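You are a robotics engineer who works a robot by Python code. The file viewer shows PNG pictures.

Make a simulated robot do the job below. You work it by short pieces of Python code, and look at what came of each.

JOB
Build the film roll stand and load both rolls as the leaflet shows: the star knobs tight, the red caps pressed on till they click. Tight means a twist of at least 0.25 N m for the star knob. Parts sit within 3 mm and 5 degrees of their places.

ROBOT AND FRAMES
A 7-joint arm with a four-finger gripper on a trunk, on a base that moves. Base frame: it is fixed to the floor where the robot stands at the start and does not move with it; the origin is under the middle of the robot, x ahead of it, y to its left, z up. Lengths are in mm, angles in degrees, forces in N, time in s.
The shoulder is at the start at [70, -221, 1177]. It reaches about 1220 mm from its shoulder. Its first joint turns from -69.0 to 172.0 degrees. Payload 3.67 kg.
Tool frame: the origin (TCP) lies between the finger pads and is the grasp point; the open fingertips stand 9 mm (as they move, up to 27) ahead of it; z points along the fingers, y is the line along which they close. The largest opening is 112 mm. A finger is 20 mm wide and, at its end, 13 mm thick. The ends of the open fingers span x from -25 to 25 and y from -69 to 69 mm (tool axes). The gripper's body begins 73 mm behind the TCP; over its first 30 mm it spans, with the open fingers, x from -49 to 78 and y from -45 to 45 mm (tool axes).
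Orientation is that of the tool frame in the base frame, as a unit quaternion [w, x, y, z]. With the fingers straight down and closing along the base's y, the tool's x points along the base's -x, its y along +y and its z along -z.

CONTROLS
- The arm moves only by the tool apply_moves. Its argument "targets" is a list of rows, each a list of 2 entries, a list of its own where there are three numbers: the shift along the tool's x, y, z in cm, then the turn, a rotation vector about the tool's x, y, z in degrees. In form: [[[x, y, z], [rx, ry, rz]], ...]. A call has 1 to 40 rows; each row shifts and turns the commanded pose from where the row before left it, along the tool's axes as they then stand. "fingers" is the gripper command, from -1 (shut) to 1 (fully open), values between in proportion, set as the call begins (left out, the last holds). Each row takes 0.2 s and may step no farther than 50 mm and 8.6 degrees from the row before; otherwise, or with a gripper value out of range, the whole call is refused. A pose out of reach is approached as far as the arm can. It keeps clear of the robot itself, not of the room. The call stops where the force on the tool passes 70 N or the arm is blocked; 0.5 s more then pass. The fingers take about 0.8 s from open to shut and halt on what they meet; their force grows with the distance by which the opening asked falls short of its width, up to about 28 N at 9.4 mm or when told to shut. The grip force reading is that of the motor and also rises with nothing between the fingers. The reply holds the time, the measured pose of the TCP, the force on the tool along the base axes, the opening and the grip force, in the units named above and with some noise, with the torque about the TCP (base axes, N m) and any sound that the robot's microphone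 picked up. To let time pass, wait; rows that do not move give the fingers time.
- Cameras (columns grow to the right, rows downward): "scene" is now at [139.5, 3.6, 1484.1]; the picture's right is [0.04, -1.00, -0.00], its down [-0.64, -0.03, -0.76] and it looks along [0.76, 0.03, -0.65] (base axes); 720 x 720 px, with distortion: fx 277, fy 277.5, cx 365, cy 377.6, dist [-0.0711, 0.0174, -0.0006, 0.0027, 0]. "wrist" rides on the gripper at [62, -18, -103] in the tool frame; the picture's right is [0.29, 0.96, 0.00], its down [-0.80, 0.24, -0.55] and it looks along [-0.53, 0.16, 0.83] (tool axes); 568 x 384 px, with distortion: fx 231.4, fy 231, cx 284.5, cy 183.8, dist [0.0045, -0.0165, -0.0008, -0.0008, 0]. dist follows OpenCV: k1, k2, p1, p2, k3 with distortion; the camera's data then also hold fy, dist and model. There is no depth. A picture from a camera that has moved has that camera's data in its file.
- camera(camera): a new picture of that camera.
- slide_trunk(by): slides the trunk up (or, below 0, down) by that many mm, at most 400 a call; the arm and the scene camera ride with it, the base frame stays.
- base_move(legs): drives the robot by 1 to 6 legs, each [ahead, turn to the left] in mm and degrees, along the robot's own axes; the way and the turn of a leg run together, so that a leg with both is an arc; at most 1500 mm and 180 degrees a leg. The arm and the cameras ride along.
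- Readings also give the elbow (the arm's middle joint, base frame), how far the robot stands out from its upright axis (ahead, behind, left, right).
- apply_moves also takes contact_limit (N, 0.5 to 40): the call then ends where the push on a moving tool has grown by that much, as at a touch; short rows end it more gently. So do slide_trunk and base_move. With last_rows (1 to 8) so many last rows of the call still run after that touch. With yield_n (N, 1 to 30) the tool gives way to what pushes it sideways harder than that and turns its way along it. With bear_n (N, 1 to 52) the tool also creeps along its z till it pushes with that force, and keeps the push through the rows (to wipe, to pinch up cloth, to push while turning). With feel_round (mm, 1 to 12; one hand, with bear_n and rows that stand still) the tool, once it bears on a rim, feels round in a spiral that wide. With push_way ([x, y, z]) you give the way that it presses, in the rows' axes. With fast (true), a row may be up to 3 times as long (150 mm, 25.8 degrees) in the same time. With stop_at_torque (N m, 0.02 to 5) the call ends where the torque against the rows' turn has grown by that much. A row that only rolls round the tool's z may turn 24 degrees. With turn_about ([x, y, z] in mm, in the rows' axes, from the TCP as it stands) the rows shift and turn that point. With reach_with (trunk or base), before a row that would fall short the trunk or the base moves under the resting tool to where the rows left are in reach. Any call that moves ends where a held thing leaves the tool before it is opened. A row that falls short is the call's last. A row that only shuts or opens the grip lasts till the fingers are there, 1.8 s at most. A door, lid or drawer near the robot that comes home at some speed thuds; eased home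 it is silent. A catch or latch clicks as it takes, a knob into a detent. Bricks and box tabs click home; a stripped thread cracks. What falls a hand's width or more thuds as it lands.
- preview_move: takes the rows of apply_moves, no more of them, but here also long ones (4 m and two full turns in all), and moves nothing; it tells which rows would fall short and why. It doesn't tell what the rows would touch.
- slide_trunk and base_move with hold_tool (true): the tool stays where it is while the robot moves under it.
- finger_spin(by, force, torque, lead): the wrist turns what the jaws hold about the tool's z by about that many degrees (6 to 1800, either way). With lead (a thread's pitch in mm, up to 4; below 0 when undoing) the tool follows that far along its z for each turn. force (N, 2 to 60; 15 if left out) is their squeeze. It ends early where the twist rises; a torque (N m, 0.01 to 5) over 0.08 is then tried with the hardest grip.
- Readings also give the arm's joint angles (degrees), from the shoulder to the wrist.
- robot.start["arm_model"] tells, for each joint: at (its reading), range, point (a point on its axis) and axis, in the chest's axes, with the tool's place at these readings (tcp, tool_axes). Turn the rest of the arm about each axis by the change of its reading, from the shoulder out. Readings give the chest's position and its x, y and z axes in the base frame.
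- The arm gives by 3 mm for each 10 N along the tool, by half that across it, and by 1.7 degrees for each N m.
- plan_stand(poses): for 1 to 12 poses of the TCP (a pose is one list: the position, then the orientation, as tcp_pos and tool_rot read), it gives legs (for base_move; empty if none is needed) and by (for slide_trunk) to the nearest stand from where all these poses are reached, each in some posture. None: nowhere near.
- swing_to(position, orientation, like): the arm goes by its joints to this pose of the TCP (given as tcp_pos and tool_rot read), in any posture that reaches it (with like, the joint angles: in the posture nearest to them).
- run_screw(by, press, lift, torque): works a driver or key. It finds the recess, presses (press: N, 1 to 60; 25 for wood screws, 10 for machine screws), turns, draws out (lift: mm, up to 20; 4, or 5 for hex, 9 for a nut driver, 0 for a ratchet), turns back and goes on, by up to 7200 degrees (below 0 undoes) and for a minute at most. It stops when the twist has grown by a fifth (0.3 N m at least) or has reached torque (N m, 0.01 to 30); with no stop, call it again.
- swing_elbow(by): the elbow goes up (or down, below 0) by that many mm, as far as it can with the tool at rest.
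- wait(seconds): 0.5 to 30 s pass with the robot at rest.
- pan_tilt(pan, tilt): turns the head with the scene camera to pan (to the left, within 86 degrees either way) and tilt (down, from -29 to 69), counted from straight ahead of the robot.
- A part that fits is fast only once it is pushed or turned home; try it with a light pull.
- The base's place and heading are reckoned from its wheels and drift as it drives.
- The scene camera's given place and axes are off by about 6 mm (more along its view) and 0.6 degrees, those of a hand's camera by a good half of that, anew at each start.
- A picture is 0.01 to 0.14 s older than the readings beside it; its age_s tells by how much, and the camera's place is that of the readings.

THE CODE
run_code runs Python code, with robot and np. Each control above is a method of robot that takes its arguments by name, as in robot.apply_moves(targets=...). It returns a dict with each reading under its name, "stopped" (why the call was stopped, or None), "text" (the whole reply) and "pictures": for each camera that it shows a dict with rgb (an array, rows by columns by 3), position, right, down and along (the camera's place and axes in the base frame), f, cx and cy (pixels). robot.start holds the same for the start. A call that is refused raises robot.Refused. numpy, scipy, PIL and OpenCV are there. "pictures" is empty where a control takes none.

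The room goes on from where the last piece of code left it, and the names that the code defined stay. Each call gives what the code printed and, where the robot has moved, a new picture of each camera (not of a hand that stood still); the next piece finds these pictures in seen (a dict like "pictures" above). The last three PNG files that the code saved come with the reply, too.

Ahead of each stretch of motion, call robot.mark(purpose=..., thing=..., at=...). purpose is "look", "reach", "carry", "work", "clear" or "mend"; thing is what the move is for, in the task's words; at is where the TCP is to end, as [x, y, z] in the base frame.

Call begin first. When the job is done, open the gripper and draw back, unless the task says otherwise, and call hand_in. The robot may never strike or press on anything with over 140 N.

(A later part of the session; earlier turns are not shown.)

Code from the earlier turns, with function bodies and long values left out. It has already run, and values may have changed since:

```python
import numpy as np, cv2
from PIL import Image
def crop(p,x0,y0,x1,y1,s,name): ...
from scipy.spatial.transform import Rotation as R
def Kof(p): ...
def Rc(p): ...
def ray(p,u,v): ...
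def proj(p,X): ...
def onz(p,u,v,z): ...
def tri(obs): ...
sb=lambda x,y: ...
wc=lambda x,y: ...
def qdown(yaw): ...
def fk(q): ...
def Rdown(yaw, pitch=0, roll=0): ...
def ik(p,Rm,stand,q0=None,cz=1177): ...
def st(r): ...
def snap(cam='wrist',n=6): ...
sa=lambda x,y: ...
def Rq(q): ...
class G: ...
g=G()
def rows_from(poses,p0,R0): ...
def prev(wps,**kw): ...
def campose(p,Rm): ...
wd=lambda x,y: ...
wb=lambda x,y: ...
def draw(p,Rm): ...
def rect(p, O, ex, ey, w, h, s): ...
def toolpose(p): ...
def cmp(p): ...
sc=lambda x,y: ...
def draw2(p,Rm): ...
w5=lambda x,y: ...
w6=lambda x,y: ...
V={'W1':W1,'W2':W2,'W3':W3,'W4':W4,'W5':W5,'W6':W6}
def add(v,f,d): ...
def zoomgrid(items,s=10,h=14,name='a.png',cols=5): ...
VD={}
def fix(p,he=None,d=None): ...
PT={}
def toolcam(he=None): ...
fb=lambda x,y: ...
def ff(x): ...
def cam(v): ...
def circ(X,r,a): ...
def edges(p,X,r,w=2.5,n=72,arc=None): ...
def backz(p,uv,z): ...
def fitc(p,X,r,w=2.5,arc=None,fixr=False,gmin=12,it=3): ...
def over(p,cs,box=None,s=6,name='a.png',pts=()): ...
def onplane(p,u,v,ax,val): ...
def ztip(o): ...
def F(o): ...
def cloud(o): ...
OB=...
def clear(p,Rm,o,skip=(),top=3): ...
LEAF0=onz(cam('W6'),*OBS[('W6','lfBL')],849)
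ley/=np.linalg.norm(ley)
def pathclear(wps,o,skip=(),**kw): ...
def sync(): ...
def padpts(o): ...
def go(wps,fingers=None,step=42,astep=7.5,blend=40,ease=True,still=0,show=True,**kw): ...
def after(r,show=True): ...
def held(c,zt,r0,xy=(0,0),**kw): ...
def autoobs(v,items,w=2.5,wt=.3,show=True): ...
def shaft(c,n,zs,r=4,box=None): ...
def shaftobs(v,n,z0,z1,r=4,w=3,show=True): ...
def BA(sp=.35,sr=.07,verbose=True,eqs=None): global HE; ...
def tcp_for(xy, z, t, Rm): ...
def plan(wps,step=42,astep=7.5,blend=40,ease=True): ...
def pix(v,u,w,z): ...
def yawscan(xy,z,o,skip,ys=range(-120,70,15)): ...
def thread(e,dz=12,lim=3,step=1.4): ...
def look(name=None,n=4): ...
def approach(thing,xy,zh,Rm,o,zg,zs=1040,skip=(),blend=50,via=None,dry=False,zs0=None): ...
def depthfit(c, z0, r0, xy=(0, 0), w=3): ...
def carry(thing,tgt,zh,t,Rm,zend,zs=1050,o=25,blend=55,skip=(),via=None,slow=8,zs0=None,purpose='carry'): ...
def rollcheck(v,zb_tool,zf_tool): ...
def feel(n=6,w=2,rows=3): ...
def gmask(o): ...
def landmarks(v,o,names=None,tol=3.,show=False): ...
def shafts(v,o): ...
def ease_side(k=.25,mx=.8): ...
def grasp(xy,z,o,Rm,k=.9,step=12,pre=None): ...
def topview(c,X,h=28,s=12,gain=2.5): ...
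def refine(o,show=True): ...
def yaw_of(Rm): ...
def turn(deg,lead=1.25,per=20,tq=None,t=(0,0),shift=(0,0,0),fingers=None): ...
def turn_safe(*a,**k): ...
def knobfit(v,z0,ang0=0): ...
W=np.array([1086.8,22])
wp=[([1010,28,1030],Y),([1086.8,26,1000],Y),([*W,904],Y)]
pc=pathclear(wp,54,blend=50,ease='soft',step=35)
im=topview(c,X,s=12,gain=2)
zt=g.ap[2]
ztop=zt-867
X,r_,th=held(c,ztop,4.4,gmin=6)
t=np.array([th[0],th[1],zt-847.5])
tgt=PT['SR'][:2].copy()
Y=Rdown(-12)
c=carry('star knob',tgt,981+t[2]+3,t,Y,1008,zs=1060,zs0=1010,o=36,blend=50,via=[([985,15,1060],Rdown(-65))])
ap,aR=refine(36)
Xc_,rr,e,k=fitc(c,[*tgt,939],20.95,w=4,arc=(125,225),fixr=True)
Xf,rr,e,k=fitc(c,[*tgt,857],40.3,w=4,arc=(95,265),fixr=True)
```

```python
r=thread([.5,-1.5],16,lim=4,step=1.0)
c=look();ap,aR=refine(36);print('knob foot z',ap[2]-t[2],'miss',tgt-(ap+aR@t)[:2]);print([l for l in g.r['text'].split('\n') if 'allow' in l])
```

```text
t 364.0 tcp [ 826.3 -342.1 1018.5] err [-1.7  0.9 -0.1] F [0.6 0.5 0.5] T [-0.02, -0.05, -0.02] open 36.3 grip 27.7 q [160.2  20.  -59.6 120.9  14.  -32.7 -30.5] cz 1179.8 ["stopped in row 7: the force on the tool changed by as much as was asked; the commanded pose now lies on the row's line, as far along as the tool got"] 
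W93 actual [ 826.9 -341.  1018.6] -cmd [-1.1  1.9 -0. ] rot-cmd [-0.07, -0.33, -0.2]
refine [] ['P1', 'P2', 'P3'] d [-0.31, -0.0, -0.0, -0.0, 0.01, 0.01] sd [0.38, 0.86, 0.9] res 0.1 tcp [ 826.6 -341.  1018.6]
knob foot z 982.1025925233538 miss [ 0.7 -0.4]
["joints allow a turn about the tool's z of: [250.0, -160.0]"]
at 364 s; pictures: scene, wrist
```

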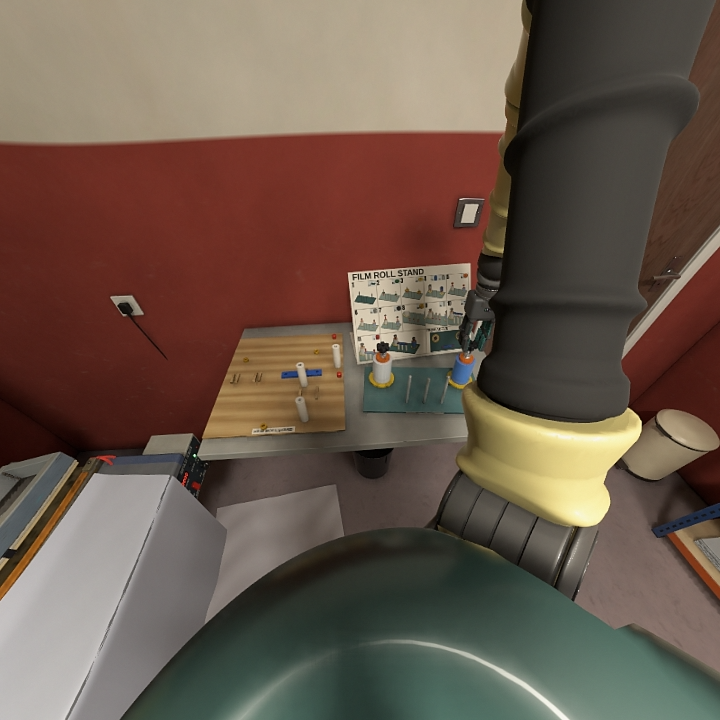

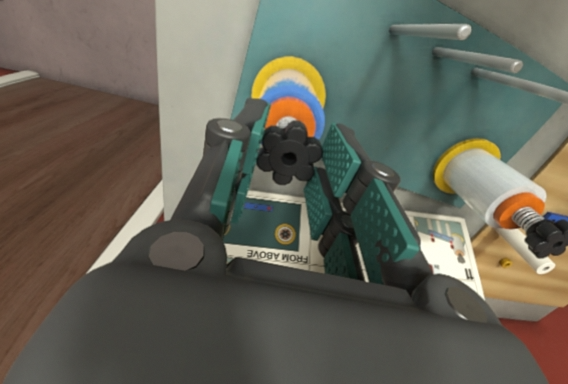

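```python
def stackmiss(v,t,zfoot=None):
    c=cam(v);ap,aR=toolpose(V[v]);ap=ap+VD.get(v,np.zeros(6))[:3];h=ap+aR@t;dz=0 if zfoot is None else h[2]-zfoot
    Xc_,rr,e,k=fitc(c,[*h[:2],939+dz],20.95,w=4,arc=(135,215),fixr=True)
    Xf,rr,e,k=fitc(c,[*h[:2],857+dz],40.3,w=4,arc=(95,265),fixr=True)
    print(v,'cone',np.round(Xc_[:2]-h[:2],2).tolist(),'flange',np.round(Xf[:2]-h[:2],2).tolist())
stackmiss('W93',t,981);stackmiss('W93',t);stackmiss('W92',t)
# the same rims in the picture where the spindle itself was visible
cc=cam('W81');Xp,rp,e,k=fitc(cc,[*tgt-[0,1],980.3],3.9,w=3);print('post',Xp,rp)
Xc_,rr,e,k=fitc(cc,[*tgt,939],20.95,w=4,arc=(135,215),fixr=True);Xf,rr,e,k=fitc(cc,[*tgt,857],40.3,w=4,arc=(95,265),fixr=True);print('cone-post',(Xc_-Xp)[:2],'flange-post',(Xf-Xp)[:2])
Xc_,rr,e,k=fitc(cc,[*tgt,947],20.95,w=4,arc=(-100,100),fixr=True);print('cone top',(Xc_-Xp)[:2])
```

```text
W93 cone [0.92, -0.18] flange [0.98, 0.53]
W93 cone [1.17, -0.12] flange [1.03, 0.55]
W92 cone [0.94, -2.11] flange [0.74, -1.26]
post [ 826.9 -342.7  980.3] 3.8371029199983884
cone-post [ 0.3 -0.4] flange-post [0.4 0.4]
cone top [ 0.8 -0.3]
at 364 s; pictures: none, as the robot has not moved
```

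```python
r=go([(g.p+[.7,.1,.5],None),(g.p+[.7,.1,-14],None)],step=1.0,ease=False,blend=.1,contact_limit=7)
c=look();ap,aR=refine(36);print('knob foot z',ap[2]-t[2]);stackmiss(g.v,t)
```

```text
t 366.4 tcp [ 829.1 -340.6 1010.3] err [0.4 2.3 0.4] F [ 0.1  0.8 -1.9] T [0.04, 0.05, -0.02] open 36.3 grip 27.1 q [159.7  20.7 -59.2 120.8  14.  -32.1 -30.4] cz 1179.8 ["stopped in row 10: the force on the tool changed by as much as was asked; the commanded pose now lies on the row's line, as far along as the tool got"] 
W94 actual [ 828.2 -342.3 1009.9] -cmd [-0.5  0.5  0. ] rot-cmd [0.01, -0.17, -0.24]
refine ['P3'] ['P1', 'P2', 'P3'] d [-0.27, 0.59, 0.26, 0.02, 0.01, 0.02] sd [0.29, 0.57, 0.76] res 0.4 tcp [ 827.9 -341.7 1010.1]
knob foot z 973.6837777805534
W94 cone [-0.25, -0.48] flange [-0.24, 0.35]
at 366 s; pictures: scene, wrist
```

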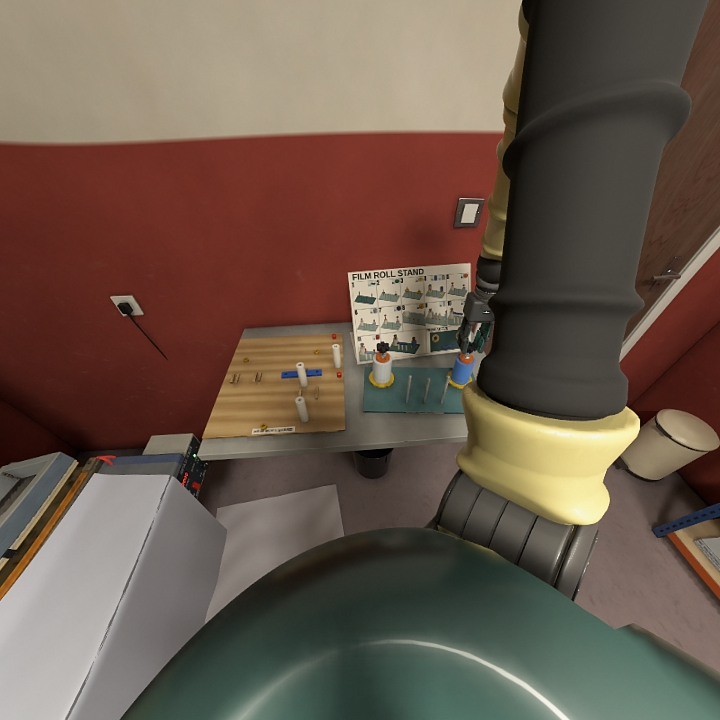

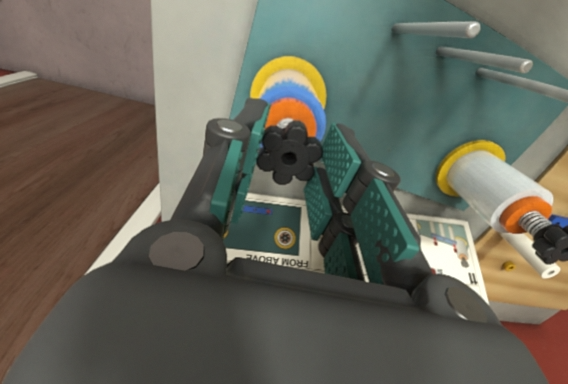

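```python
robot.mark(purpose='work',thing='star knob',at=[*tgt,1005])
r=turn(240,1.25,20,.3,t=t[:2],shift=(0,.1,-.4))
print([l for l in g.r['text'].split('\n') if 'allow' in l])
if not r['stopped']:
    r=robot.finger_spin(by=1800,force=20,torque=.4,lead=1.25);after(r)
c=look();print(knobfit(g.v,15),yaw_of(g.aR))
```

```text
t 369.3 tcp [ 827.5 -342.1 1009.2] err [-0.6  0.7  0.6] F [1.6 0.3 2.3] T [0.0, 0.02, 0.04] open 36.3 grip 27.6 q [116.1   4.3 -80.6 121.   72.3 -67.3 163.2] cz 1181.7  
["joints allow a turn about the tool's z of: [10.0, -360.0]"]
t 436.2 tcp [ 828.  -341.7 1008.1] err [-0.1  1.1 -0.5] F [ 0.6  0.3 -1. ] T [0.02, 0.0, 0.01] open 54.5 grip 0.0 q [128.4   7.4 -73.6 120.9  63.2 -54.9 159. ] cz 1182.1 ['mean force: [-0.12, -0.65, -0.42]', 'fingers rolled: 1070.0', 'strokes: 7'] 
W95 actual [ 828.  -341.1 1007.9] -cmd [-0.1  1.8 -0.7] rot-cmd [-0.1, -0.23, 9.38]
(array([ 1.6, -0.9, 16. ,  1.1]), np.float64(-0.81)) 117.38356383170215
at 436 s; pictures: scene, wrist
```

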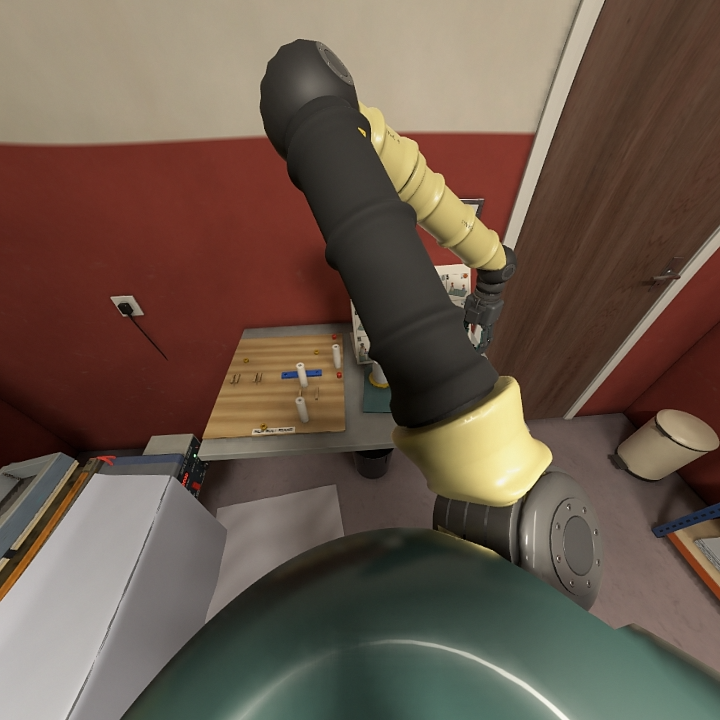

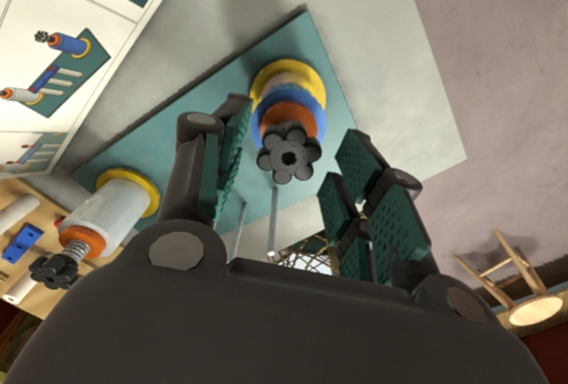

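```python
g.R=g.R@R.from_euler('z',-9.5,degrees=True).as_matrix()
r=go([(g.p+[0,0,-2.5],None)],show=False)
r=robot.finger_spin(by=900,force=20,torque=.4,lead=1.25);after(r)
c=look();print(knobfit(g.v,15),yaw_of(g.aR))
```

```text
t 458.6 tcp [ 826.7 -342.1 1006. ] err [-1.4  0.7 -0.1] F [-0.6 -0.1 -0.3] T [0.02, -0.01, 0.02] open 54.5 grip 0.1 q [143.3  13.  -65.8 121.1  46.6 -40.9  95.7] cz 1182.1 ['mean force: [0.08, -0.05, 0.01]', 'fingers rolled: 135.0', 'strokes: 3', 'stopped: the twist at the wrist rose to the torque asked for'] 
W96 actual [ 825.7 -340.9 1006. ] -cmd [-2.4  2.  -0.2] rot-cmd [-0.34, -0.38, 75.73]
(array([ 2.8, -0.9, 13.8,  1.1]), np.float64(-0.83)) -166.76604351772403
at 459 s; pictures: scene, wrist
```

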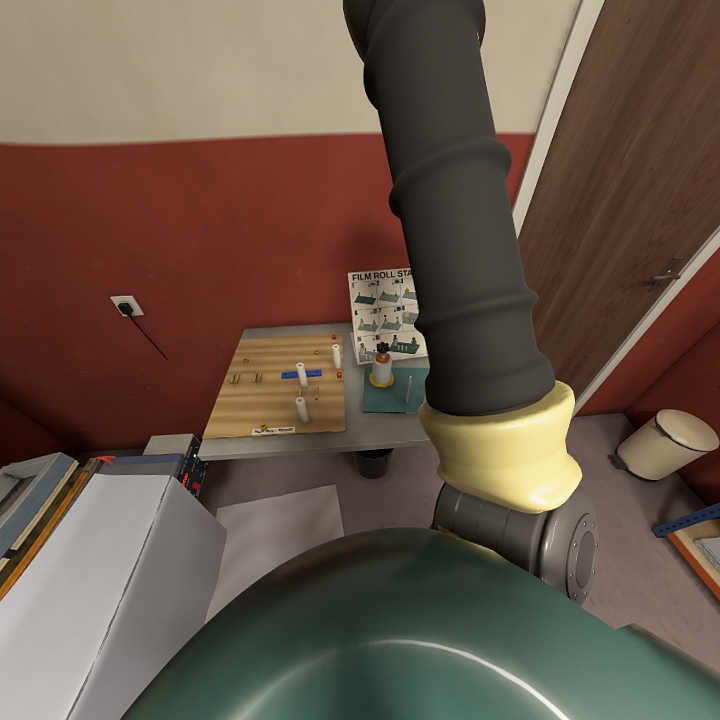

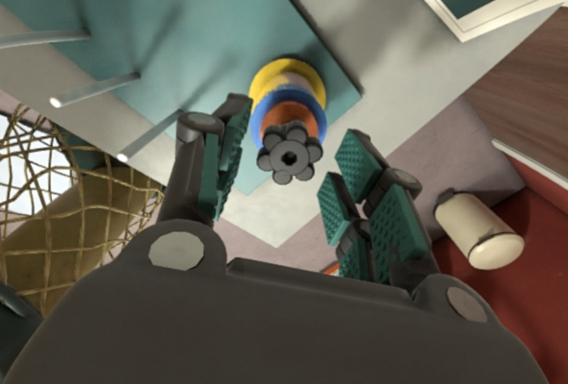

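```python
g.R=R.from_euler('z',yaw_of(g.aR)-yaw_of(g.R),degrees=True).as_matrix()@g.R;g.last=39
OB['knobR']=[*PT['SR'][:2],19.5,988]
robot.mark(purpose='clear',thing='star knob',at=[*g.p[:2],1040])
r=go([(g.p+[0,0,36],None)],step=25,ease=False);c=look()
g.R=R.from_matrix(np.array([g.aR,g.mR])).mean().as_matrix();g.p=(g.ap+g.mp)/2;g.last=0
for n in['collar1','collar2','collar3']:OB[n]=[*PT[n][:2],8.7,855.6]
Y=Rdown(-16);W=PT['collar1'][:2]
robot.mark(purpose='reach',thing='yellow collar',at=[*W,875])
wp=[([810,-30,1045],Rdown(-90)),([*W,1010],Y),([*W,895],Y)]
pc=pathclear(wp,54,blend=70,ease='soft');print(pc);assert pc[0][0]>12
r=go(wp,fingers=F(30),blend=70,ease='soft')
c=look()
X,r_,e,k=fitc(c,[*W,855.6],4.3,w=6);print(X,r_,e,k,'in tool',g.aR.T@(X-g.ap))
over(c,[(X,r_),(X,8.5),(X-[0,0,8],8.5)],box=(250,105,330,175),s=11);
```

```text
t 459.5 tcp [ 827.6 -341.8 1042.2] err [-0.5  1.   0.1] F [ 0.5 -0.8 -0.5] T [0.0, 0.02, 0.04] open 54.5 grip 0.1 q [144.3  10.2 -68.4 120.5  44.5 -44.9  97.2] cz 1181.6  
W97 actual [ 827.2 -341.7 1040.9] -cmd [-0.8  1.1 -1.3] rot-cmd [0.06, -0.53, -0.01]
[(23.2, 'collar1'), (27.8, 'knobR'), (34.4, 'knobL'), (34.8, 'SR')]
t 465.3 tcp [799.  270.4 892.6] err [-2.  -0.2 -2.4] F [-0.6 -0.2  0. ] T [-0.01, -0.02, 0.0] open 29.5 grip 0.0 q [140.   -9.2   0.9 119.6  18.2 -20.9  35.8] cz 1181.6  
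W98 actual [800.1 270.5 893.5] -cmd [-0.9 -0.2 -1.5] rot-cmd [-0.04, 0.04, 0.22]
[801.7 271.  855.6] 4.5334125441226965 0.04662248626573584 72 in tool [-1.5  1.  37.9]
at 465 s; pictures: scene, wrist, a.png
```

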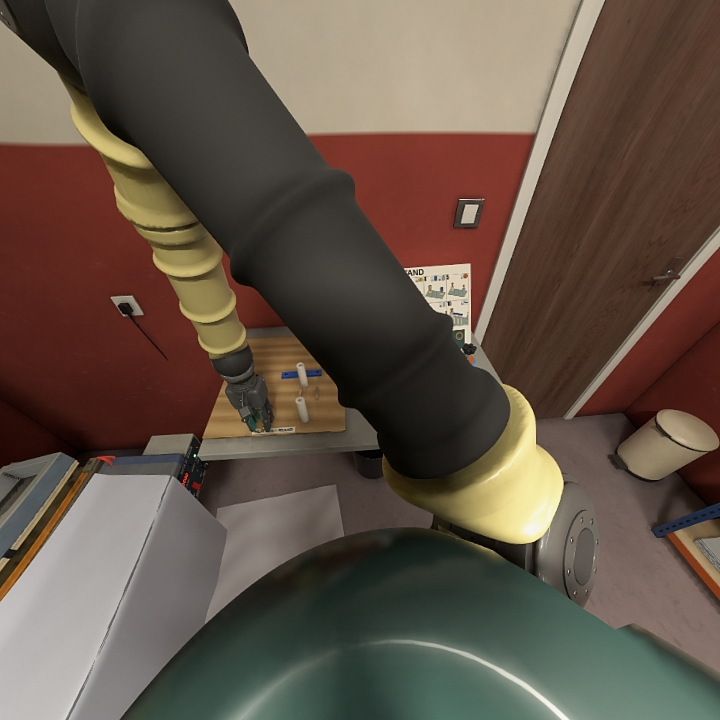

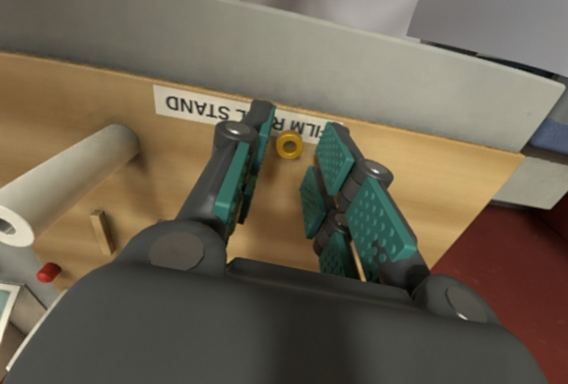

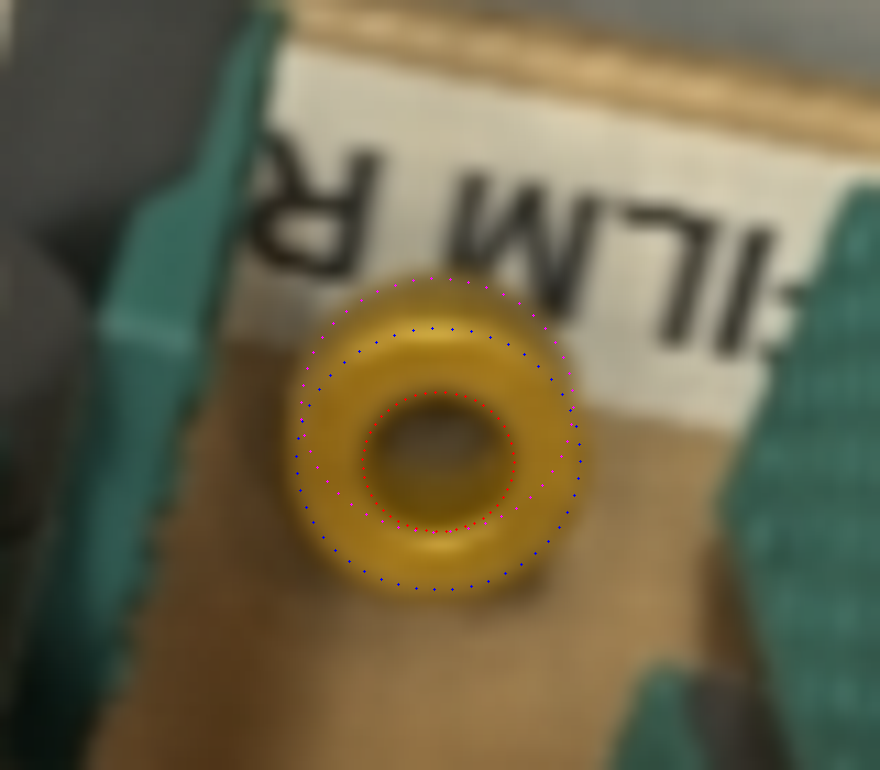

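```python
def tipfit(n,c=None,w=3):
    c=c or cam(g.v);X,r_,e,k=fitc(c,PT[n]-[0,0,.4],3.65,w=w);return X,r_,e,k
def postmiss(n,t,o):
    ap,aR=refine(o);m=PT[n][:2]-(ap+aR@t)[:2]
    print('miss by readings',PT[n][:2]-(g.ap+g.aR@t)[:2],'refined',m,'foot z',round((ap+aR@t)[2],1));return m
c=grasp(X[:2],876.2,8,Y)
zt=g.ap[2];ztop=zt-855.6
X,r_,th=held(c,ztop,4.5);OB.pop('collar1')
im=over(c,[(X,r_),(X,9)],box=(255,115,325,190),s=9)
assert 11<g.r['opening']<17
t=np.array([th[0],th[1],zt-847.5]);n='P1';tgt=PT[n][:2].copy()
c=carry('yellow collar',tgt,PT[n][2]+t[2]+4,t,Y,894,zs=1020,o=14,blend=45)
m=postmiss(n,t,14)
over(cam(g.v),[(PT[k],3.6) for k in['P1','P2','P3']]+[([*tgt,z],4) for z in(851,900,930)],box=(130,60,330,200),s=5,name='b.png');
```

```text
t 467.2 tcp [798.8 269.6 875.8] err [-3.8 -1.5 -1.8] F [ 0.6  0.8 -0.8] T [-0.01, -0.01, 0.02] open 14.4 grip 17.2 q [138.1  -9.1   1.1 119.4  18.4 -19.3  35.7] cz 1181.6 ['mean force: [-0.15, -0.07, 0.2]'] 
W99 actual [798.  271.1 876.1] -cmd [-4.5 -0.1 -1.5] rot-cmd [-0.04, -0.03, 0.29]
held [-0.29, 0.15, 20.53] r 4.46 res 0.09 58
path [(14.3, 'P1'), (35.0, 'P2'), (61.2, 'knobL'), (62.0, 'roller1')]
t 472.1 tcp [ 782.2 -145.3  993. ] err [-2.4  0.5  0.2] F [-0.1  0.1 -0.7] T [0.02, -0.01, 0.03] open 14.1 grip 17.7 q [163.4  15.6 -38.3 135.8  -4.2 -21.7   9.2] cz 1181.6  
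W100 actual [ 782.8 -145.   992.3] -cmd [-1.9  0.8 -0.5] rot-cmd [-0.04, 0.01, 0.3]
refine ['P3'] ['P2', 'P3'] d [0.27, -0.9, 0.77, -0.03, -0.0, -0.0] sd [0.33, 0.49, 0.63] res 0.4 tcp [ 783.  -146.   993.1]
miss by readings [ 1.9 -0.7] refined [1.6 0.2] foot z 964.4
at 472 s; pictures: scene, wrist, a.png, b.png
```

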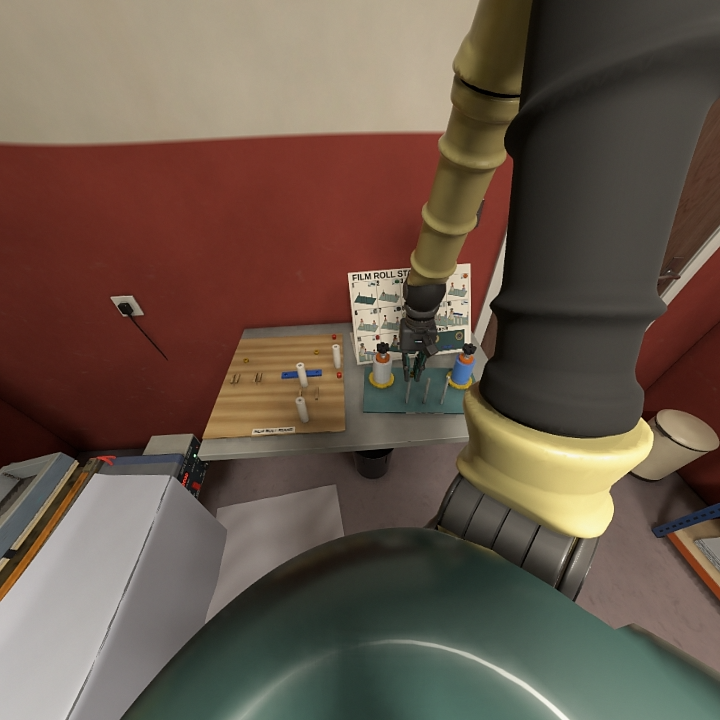

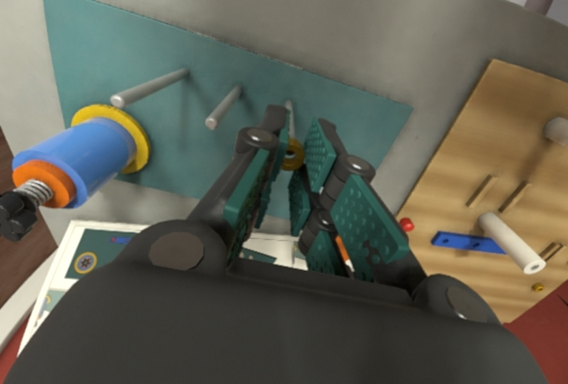

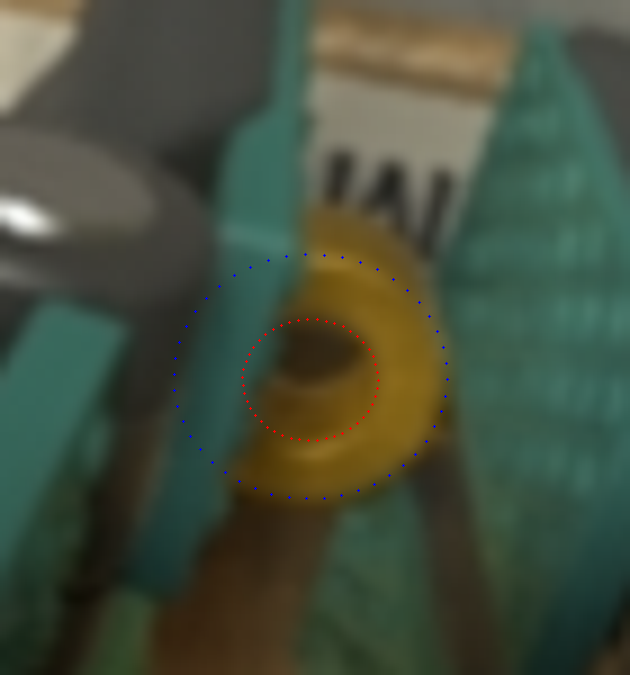

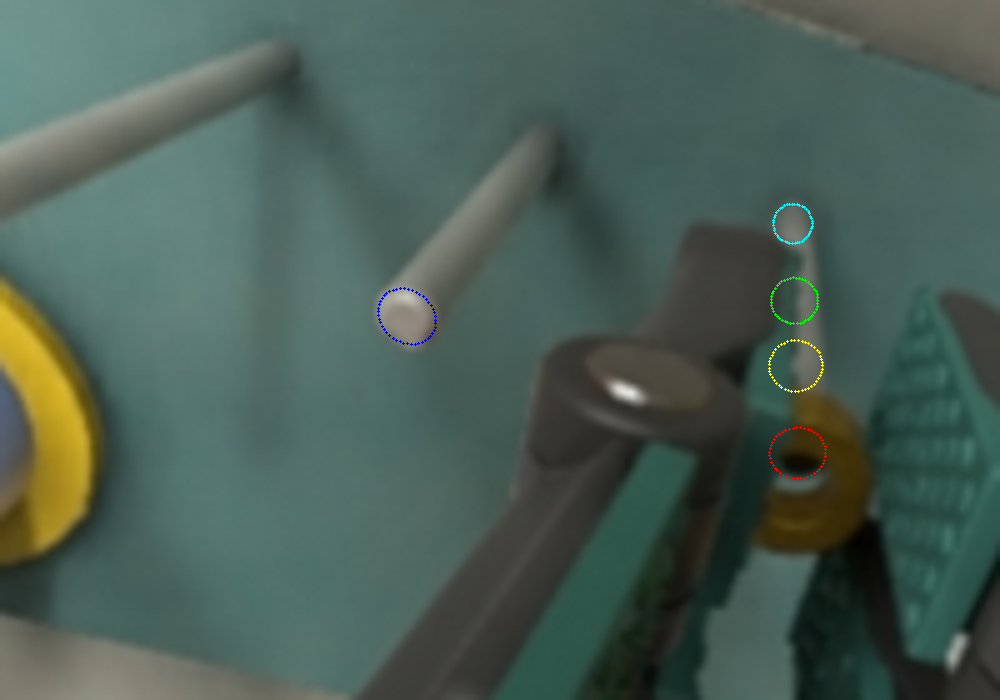

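```python
g.R=R.from_euler('z',.25,degrees=True).as_matrix()@g.R
def thread(e,dz=12,lim=3,step=1.4,Rm=None):
    e=np.array(e,float)
    return go([(g.p+[*e,-1.2],Rm),(g.p+[*e,-dz],Rm)],step=step,ease=False,blend=.3,contact_limit=lim)
def place_collar(n,m,t,zend=895):
    r=thread(m*.9,13,lim=5,step=1.2,Rm=Y)
    c=look();print('foot below tip',round(PT[n][2]-(g.ap[2]-t[2]),1))
    if r['stopped']: return False
    d=ease_side()
    r=go([(np.r_[g.p[:2]+d,zend],Y)],step=5,contact_limit=7,ease=False);
    if r['stopped']: look();return False
    robot.mark(purpose='clear',thing='yellow collar',at=[*PT[n][:2],1010])
    r=go([],still=1,fingers=F(30));g.last=18;c=look()
    over(c,[([*PT[n][:2],858],9),([*PT[n][:2],850],9)],box=(240,90,340,200),s=7);return True
print(clear([*tgt,893],Y,30,['P1']))
print(place_collar('P1',m,t))
```

```text
[(9.1, 'P2'), (34.0, 'knobL'), (41.6, 'coneL')]
t 474.9 tcp [ 785.  -145.7  980.3] err [-1.  -0.1  0.5] F [ 1.8 -0.1  0.9] T [0.02, -0.05, 0.02] open 14.1 grip 17.4 q [161.9  16.7 -38.  135.6  -4.1 -19.9   9.2] cz 1181.6  
W101 actual [ 785.  -145.7  979.6] -cmd [-1.1 -0.1 -0.2] rot-cmd [-0.09, -0.06, 0.23]
foot below tip 9.2
t 478.3 tcp [ 784.5 -145.5  917.9] err [-1.9  0.1  1.4] F [ 2.   1.4 -1. ] T [0.0, -0.01, 0.02] open 14.1 grip 16.8 q [154.8  21.2 -36.1 135.4  -4.  -12.1   9.1] cz 1181.6 ["stopped in row 15: the force on the tool changed by as much as was asked; the commanded pose now lies on the row's line, as far along as the tool got"] 
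W102 actual [ 786.1 -145.9  916.5] -cmd [-0.3 -0.3 -0. ] rot-cmd [-0.03, 0.03, 0.22]
False
at 478 s; pictures: scene, wrist
```

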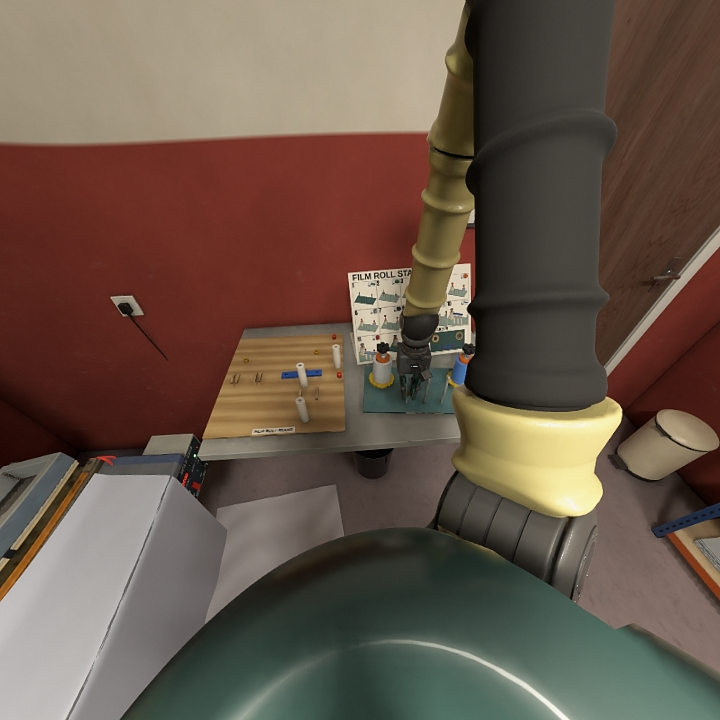

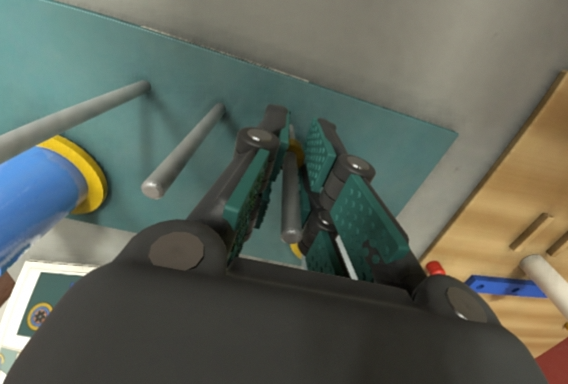

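```python
robot.mark(purpose='clear',thing='yellow collar',at=[*tgt,1010])
r=go([],still=1,fingers=F(29));g.last=18;c=look()
over(c,[([*tgt,858],9),([*tgt,850],9)],box=(240,90,340,200),s=7,name='b.png')
W=PT['collar2'][:2]
c=approach('yellow collar',W,895,Y,29,876,skip=['collar2'],zs=1035,zs0=1020,blend=40,via=[([900,20,1035],Y)])
X,r_,e,k=fitc(c,[*W,855.6],4.5,w=6);print(X,r_,e,k,'in tool',g.aR.T@(X-g.ap))
over(c,[(X,r_),(X,9),(X-[0,0,8],9)],box=(250,105,330,175),s=8);
```

```text
t 478.9 tcp [ 783.9 -145.7  916.8] err [-2.5 -0.1  0.3] F [ 0.5  0.1 -0.5] T [0.0, -0.01, -0.01] open 29.3 grip 0.0 q [154.8  21.2 -36.1 135.4  -4.  -12.2   9.1] cz 1181.6 ['mean force: [0.34, 0.08, -0.91]'] 
W103 actual [ 785.  -145.5  918.2] -cmd [-1.4  0.1  1.7] rot-cmd [0.02, 0.08, 0.29]
path [(10.5, 'P1'), (10.6, 'P1'), (14.5, 'P2'), (14.7, 'P2'), (21.9, 'knobL')] at grasp [(35.4, 'roller3'), (60.3, 'red2'), (67.1, 'bar0')]
t 483.5 tcp [1082.7   82.6  894.4] err [-3.  -0.6 -0.6] F [-0.2  0.  -0.1] T [-0.02, 0.0, 0.0] open 29.3 grip 0.0 q [129.1  11.8 -15.6  90.9   8.  -37.7  21. ] cz 1181.6  
W104 actual [1083.3   80.5  893.9] -cmd [-2.4 -2.7 -1.1] rot-cmd [0.0, 0.05, 0.23]
[1086.4   82.1  855.6] 4.4670283888078 0.07496838039046505 72 in tool [-2.5  2.4 38.3]
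at 484 s; pictures: scene, wrist, b.png, a.png
```

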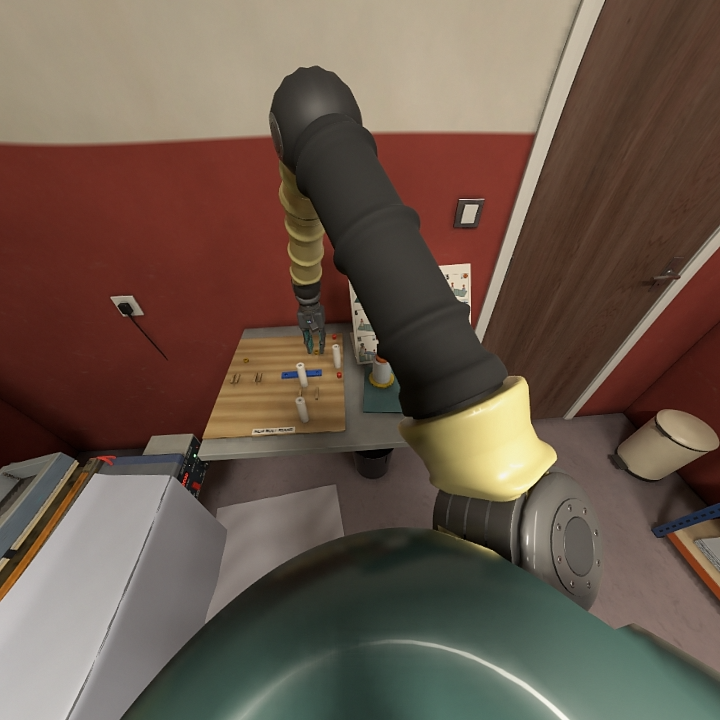

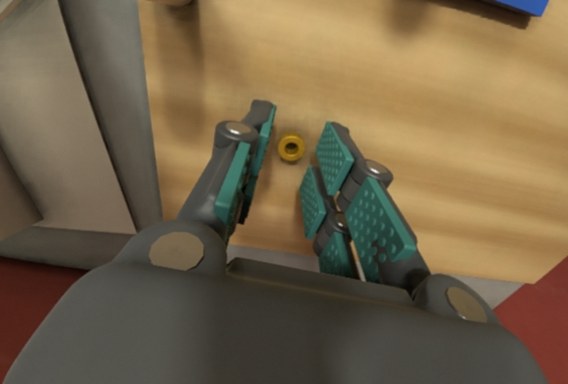

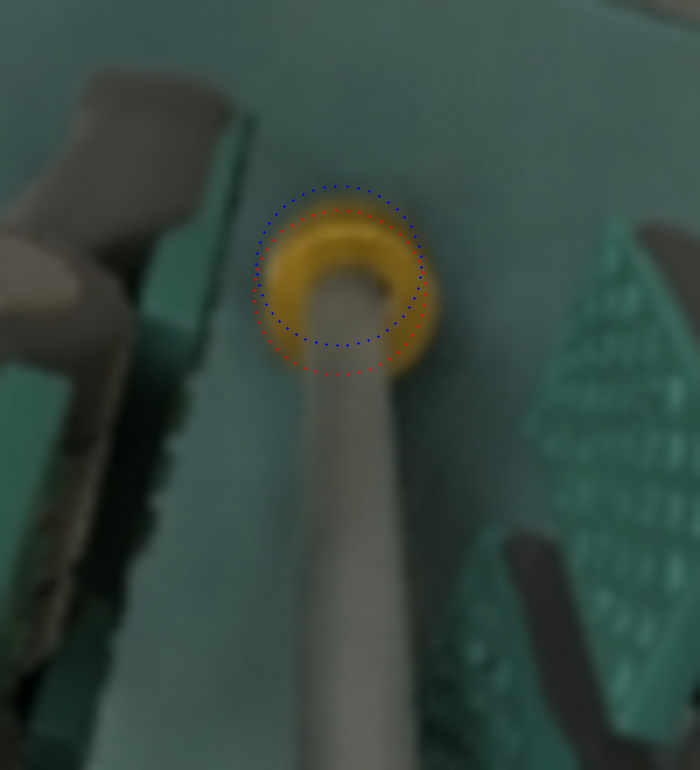

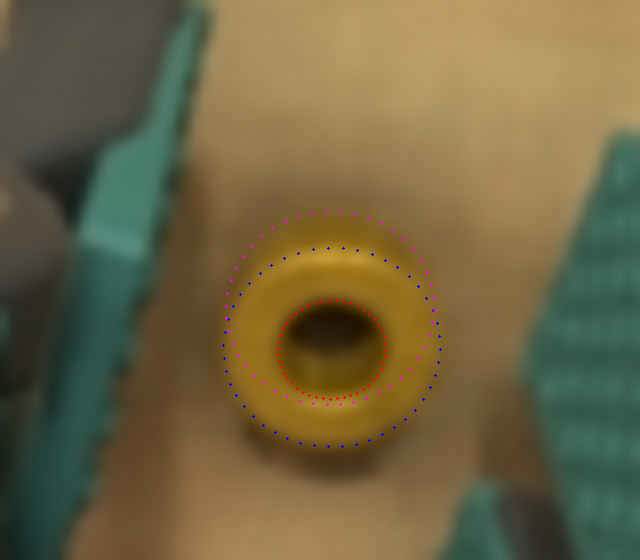

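```python
g.p=g.p+[-2,-.5,-.5]
c=grasp(X[:2],876.2,8,Y)
zt=g.ap[2];ztop=zt-855.6
X,r_,th=held(c,ztop,4.5);OB.pop('collar2')
im=over(c,[(X,r_),(X,9)],box=(255,115,325,190),s=7)
assert 11<g.r['opening']<17
t=np.array([th[0],th[1],zt-847.5]);n='P2';tgt=PT[n][:2].copy()
c=carry('yellow collar',tgt,PT[n][2]+t[2]+4,t,Y,900,zs=1040,o=14,blend=45)
m=postmiss(n,t,14)
over(cam(g.v),[(PT[k],3.6) for k in['P1','P2','P3']]+[([*tgt,z],4) for z in(851,900,930)],box=(190,70,400,200),s=5,name='b.png');
```

```text
t 486.6 tcp [1087.1   85.5  876.3] err [ 0.3  1.4 -0.4] F [ 0.5  0.7 -0.6] T [0.0, 0.01, -0.01] open 13.3 grip 14.6 q [127.2  12.1 -15.1  89.8   8.2 -37.   21.1] cz 1181.6 ['mean force: [-0.24, 0.2, -0.27]'] 
W105 actual [1086.5   83.8  876.7] -cmd [-0.3 -0.4 -0. ] rot-cmd [0.0, 0.11, 0.23]
held [-0.21, 0.18, 21.08] r 4.32 res 0.05 58
path [(14.9, 'P2'), (25.7, 'knobL'), (28.7, 'P3'), (29.1, 'P1')]
t 491.5 tcp [ 770.9 -195.   986.4] err [0.6 0.6 0.4] F [ 1.4  0.1 -0.8] T [0.0, -0.01, 0.03] open 13.3 grip 14.0 q [164.5  17.7 -45.  135.7  -3.  -21.    1.4] cz 1181.1  
W106 actual [ 771.3 -194.9  986.3] -cmd [0.9 0.8 0.3] rot-cmd [0.05, 0.0, 0.31]
refine [] ['P3'] d [-0.58, -0.6, -0.0, -0.01, 0.01, -0.01] sd [0.74, 0.72, 0.9] res 0.2 tcp [ 770.7 -195.5  986.3]
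miss by readings [-0.9 -0.8] refined [-0.3 -0.2] foot z 957.1
at 492 s; pictures: scene, wrist, a.png, b.png
```

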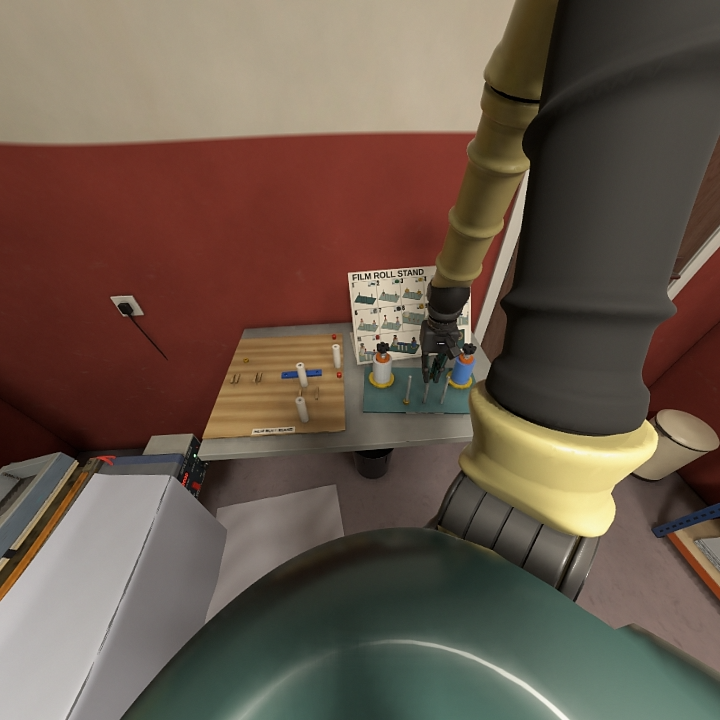

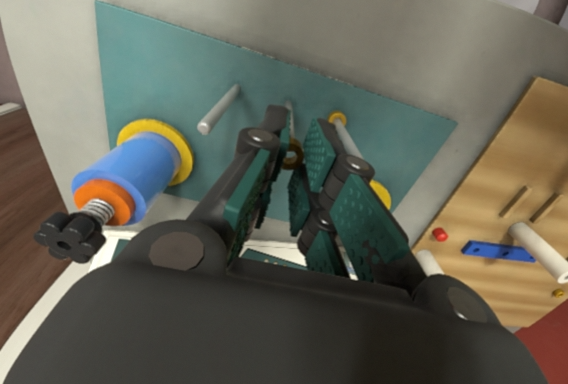

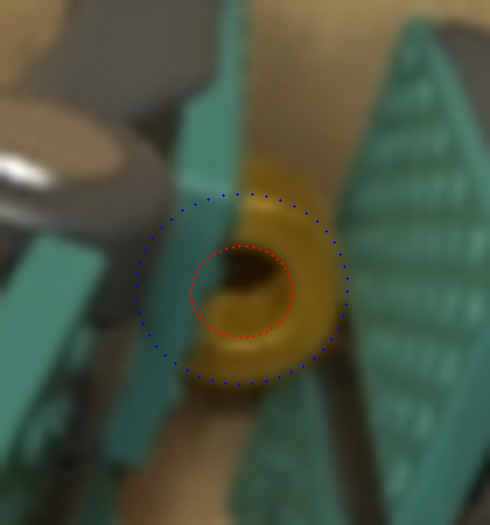

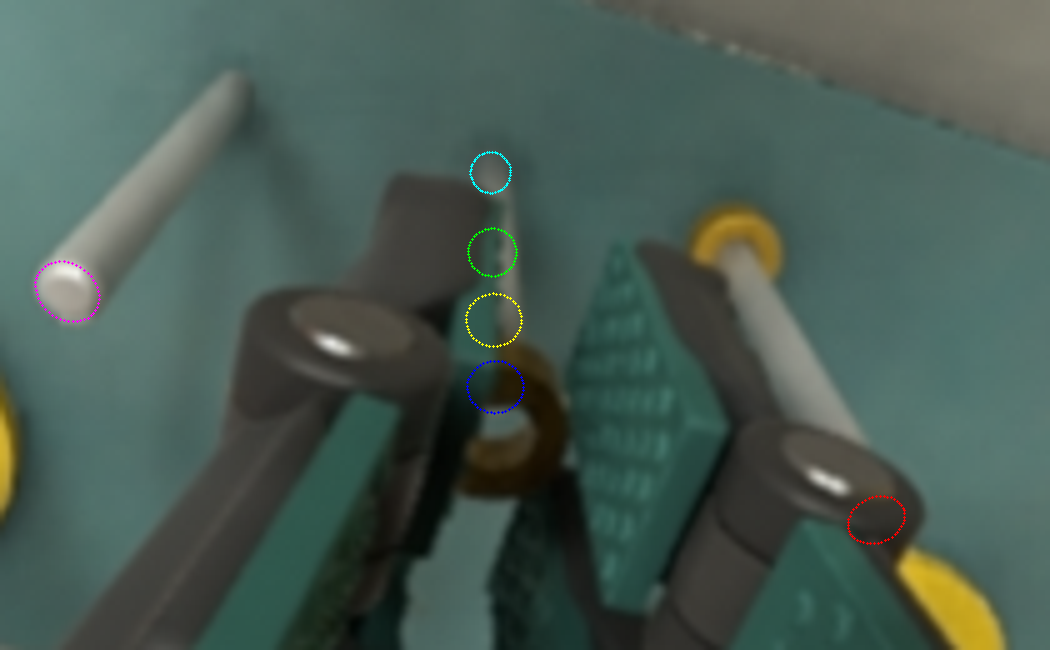

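```python
shaftobs(g.v,'P1',880,925);print(tipfit('P3'),PT['P3'])
X,r_,th=held(cam(g.v),ztop,4.4)
over(cam(g.v),[(g.ap+g.aR@[t[0],t[1],ztop],4.4),(g.ap+g.aR@t,4.4),(PT['P2'],3.4),(g.ap+g.aR@[t[0],t[1],ztop],9)],box=(270,135,312,177),s=20);
```

```text
W106 P1 off -0.21 sd 0.27 width 8.67 d [ 0.1 -0.2]
(array([ 756.2, -245.7,  959.7]), np.float64(3.2994876268291904), 0.07261310713428415, 63) [ 756.3 -245.4  960.1]
held [-0.27, -0.23, 21.08] r 4.23 res 0.15 61
at 492 s; pictures: a.png
```

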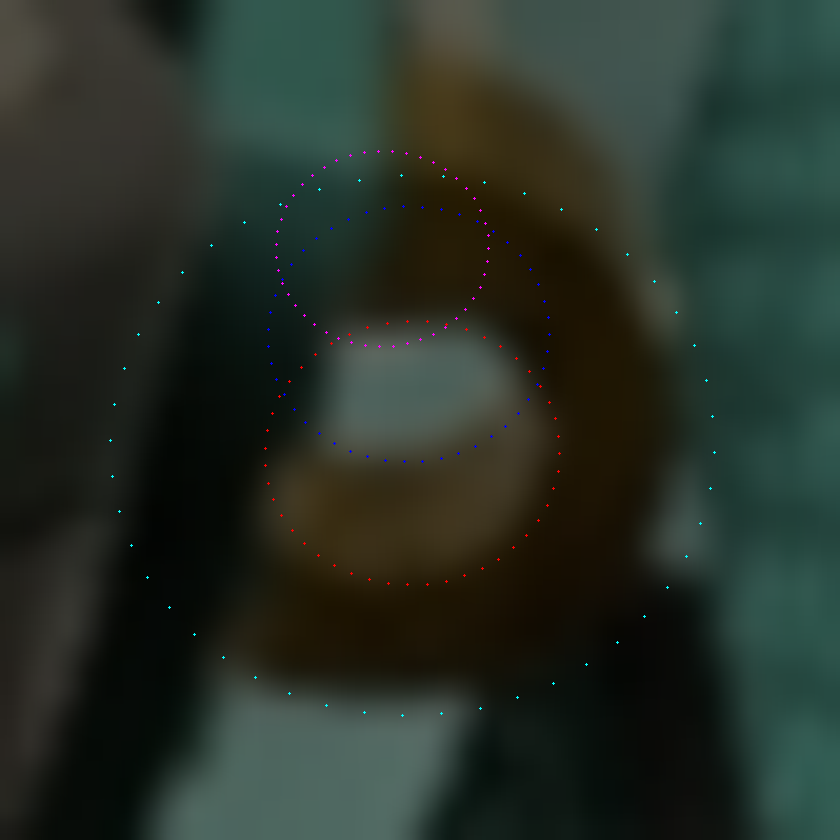

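```python
ok=place_collar('P2',np.array([0,-.1]),t,zend=910);print(ok)
if ok:
    import shutil;shutil.copy('a.png','b.png')
    W=PT['collar3'][:2]
    c=approach('yellow collar',W,895,Y,30,876,skip=['collar3'],zs=1040,zs0=1030,blend=40,via=[([870,20,1040],Y)])
    X,r_,e,k=fitc(c,[*W,855.6],4.5,w=6);print(X,r_,e,k,'in tool',g.aR.T@(X-g.ap))
    over(c,[(X,r_),(X,9),(X-[0,0,8],9)],box=(250,105,330,175),s=8);
```

```text
t 493.3 tcp [ 771.  -195.6  982.4] err [0.7 0.1 1.3] F [-0.1 -0.7 -0.6] T [0.01, -0.01, 0.0] open 13.3 grip 13.4 q [164.   18.2 -45.  135.7  -3.  -20.3   1.3] cz 1181.1 ["stopped in row 6: the force on the tool changed by as much as was asked; the commanded pose now lies on the row's line, as far along as the tool got"] 
W107 actual [ 770.4 -197.   981.1] -cmd [ 0.1 -1.2 -0. ] rot-cmd [0.17, 0.1, 0.21]
foot below tip 0.9
False
at 493 s; pictures: scene, wrist
```

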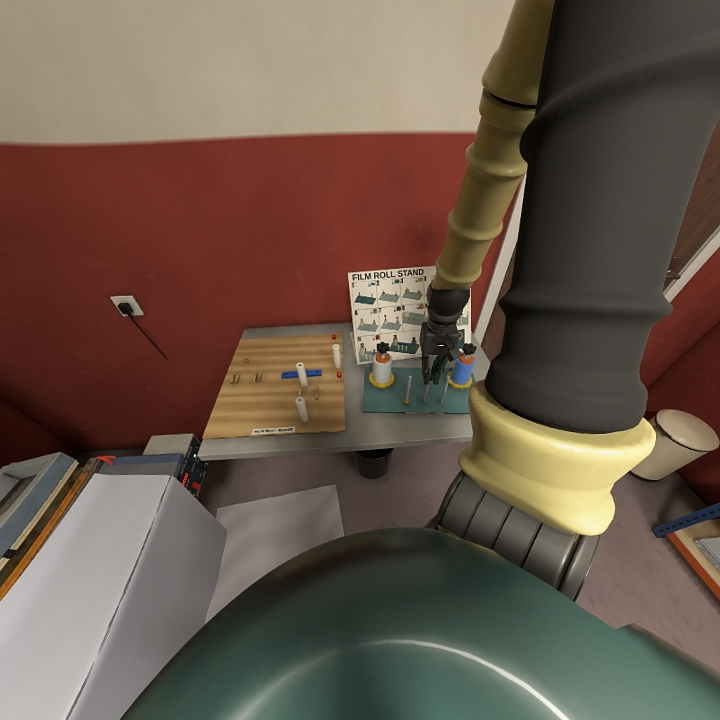

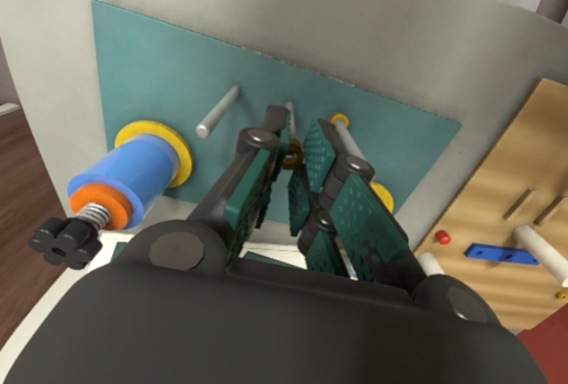

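```python
t=np.array([.05,-.2,t[2]]);m=postmiss('P2',t,14);shaftobs(g.v,'P1',880,925);print(tipfit('P3'),PT['P3'])
c=cam(g.v);ap,aR=toolpose(V[g.v]);ap=ap+VD[g.v][:3]
c2=dict(c);c2['rgb']=np.clip(c['rgb'].astype(float)*1.8,0,255).astype(np.uint8)
over(c2,[(ap+aR@[t[0],t[1],ztop],4.4),(ap+aR@t,4.4),(PT['P2'],3.4),(ap+aR@[t[0],t[1],ztop],9)],box=(270,135,312,177),s=20);
```

```text
refine [] ['P3'] d [0.37, 0.4, -0.0, 0.01, -0.01, 0.0] sd [0.71, 0.69, 0.9] res 0.2 tcp [ 770.8 -196.6  981.1]
miss by readings [0.3 1.5] refined [-0.   1.1] foot z 951.9
W107 P1 off -0.8 sd 0.09 width 9.8 d [ 0.5 -0.7]
(array([ 756. , -245.7,  959.7]), np.float64(3.2795401835587223), 0.08294221368663979, 64) [ 756.3 -245.4  960.1]
at 493 s; pictures: a.png
```

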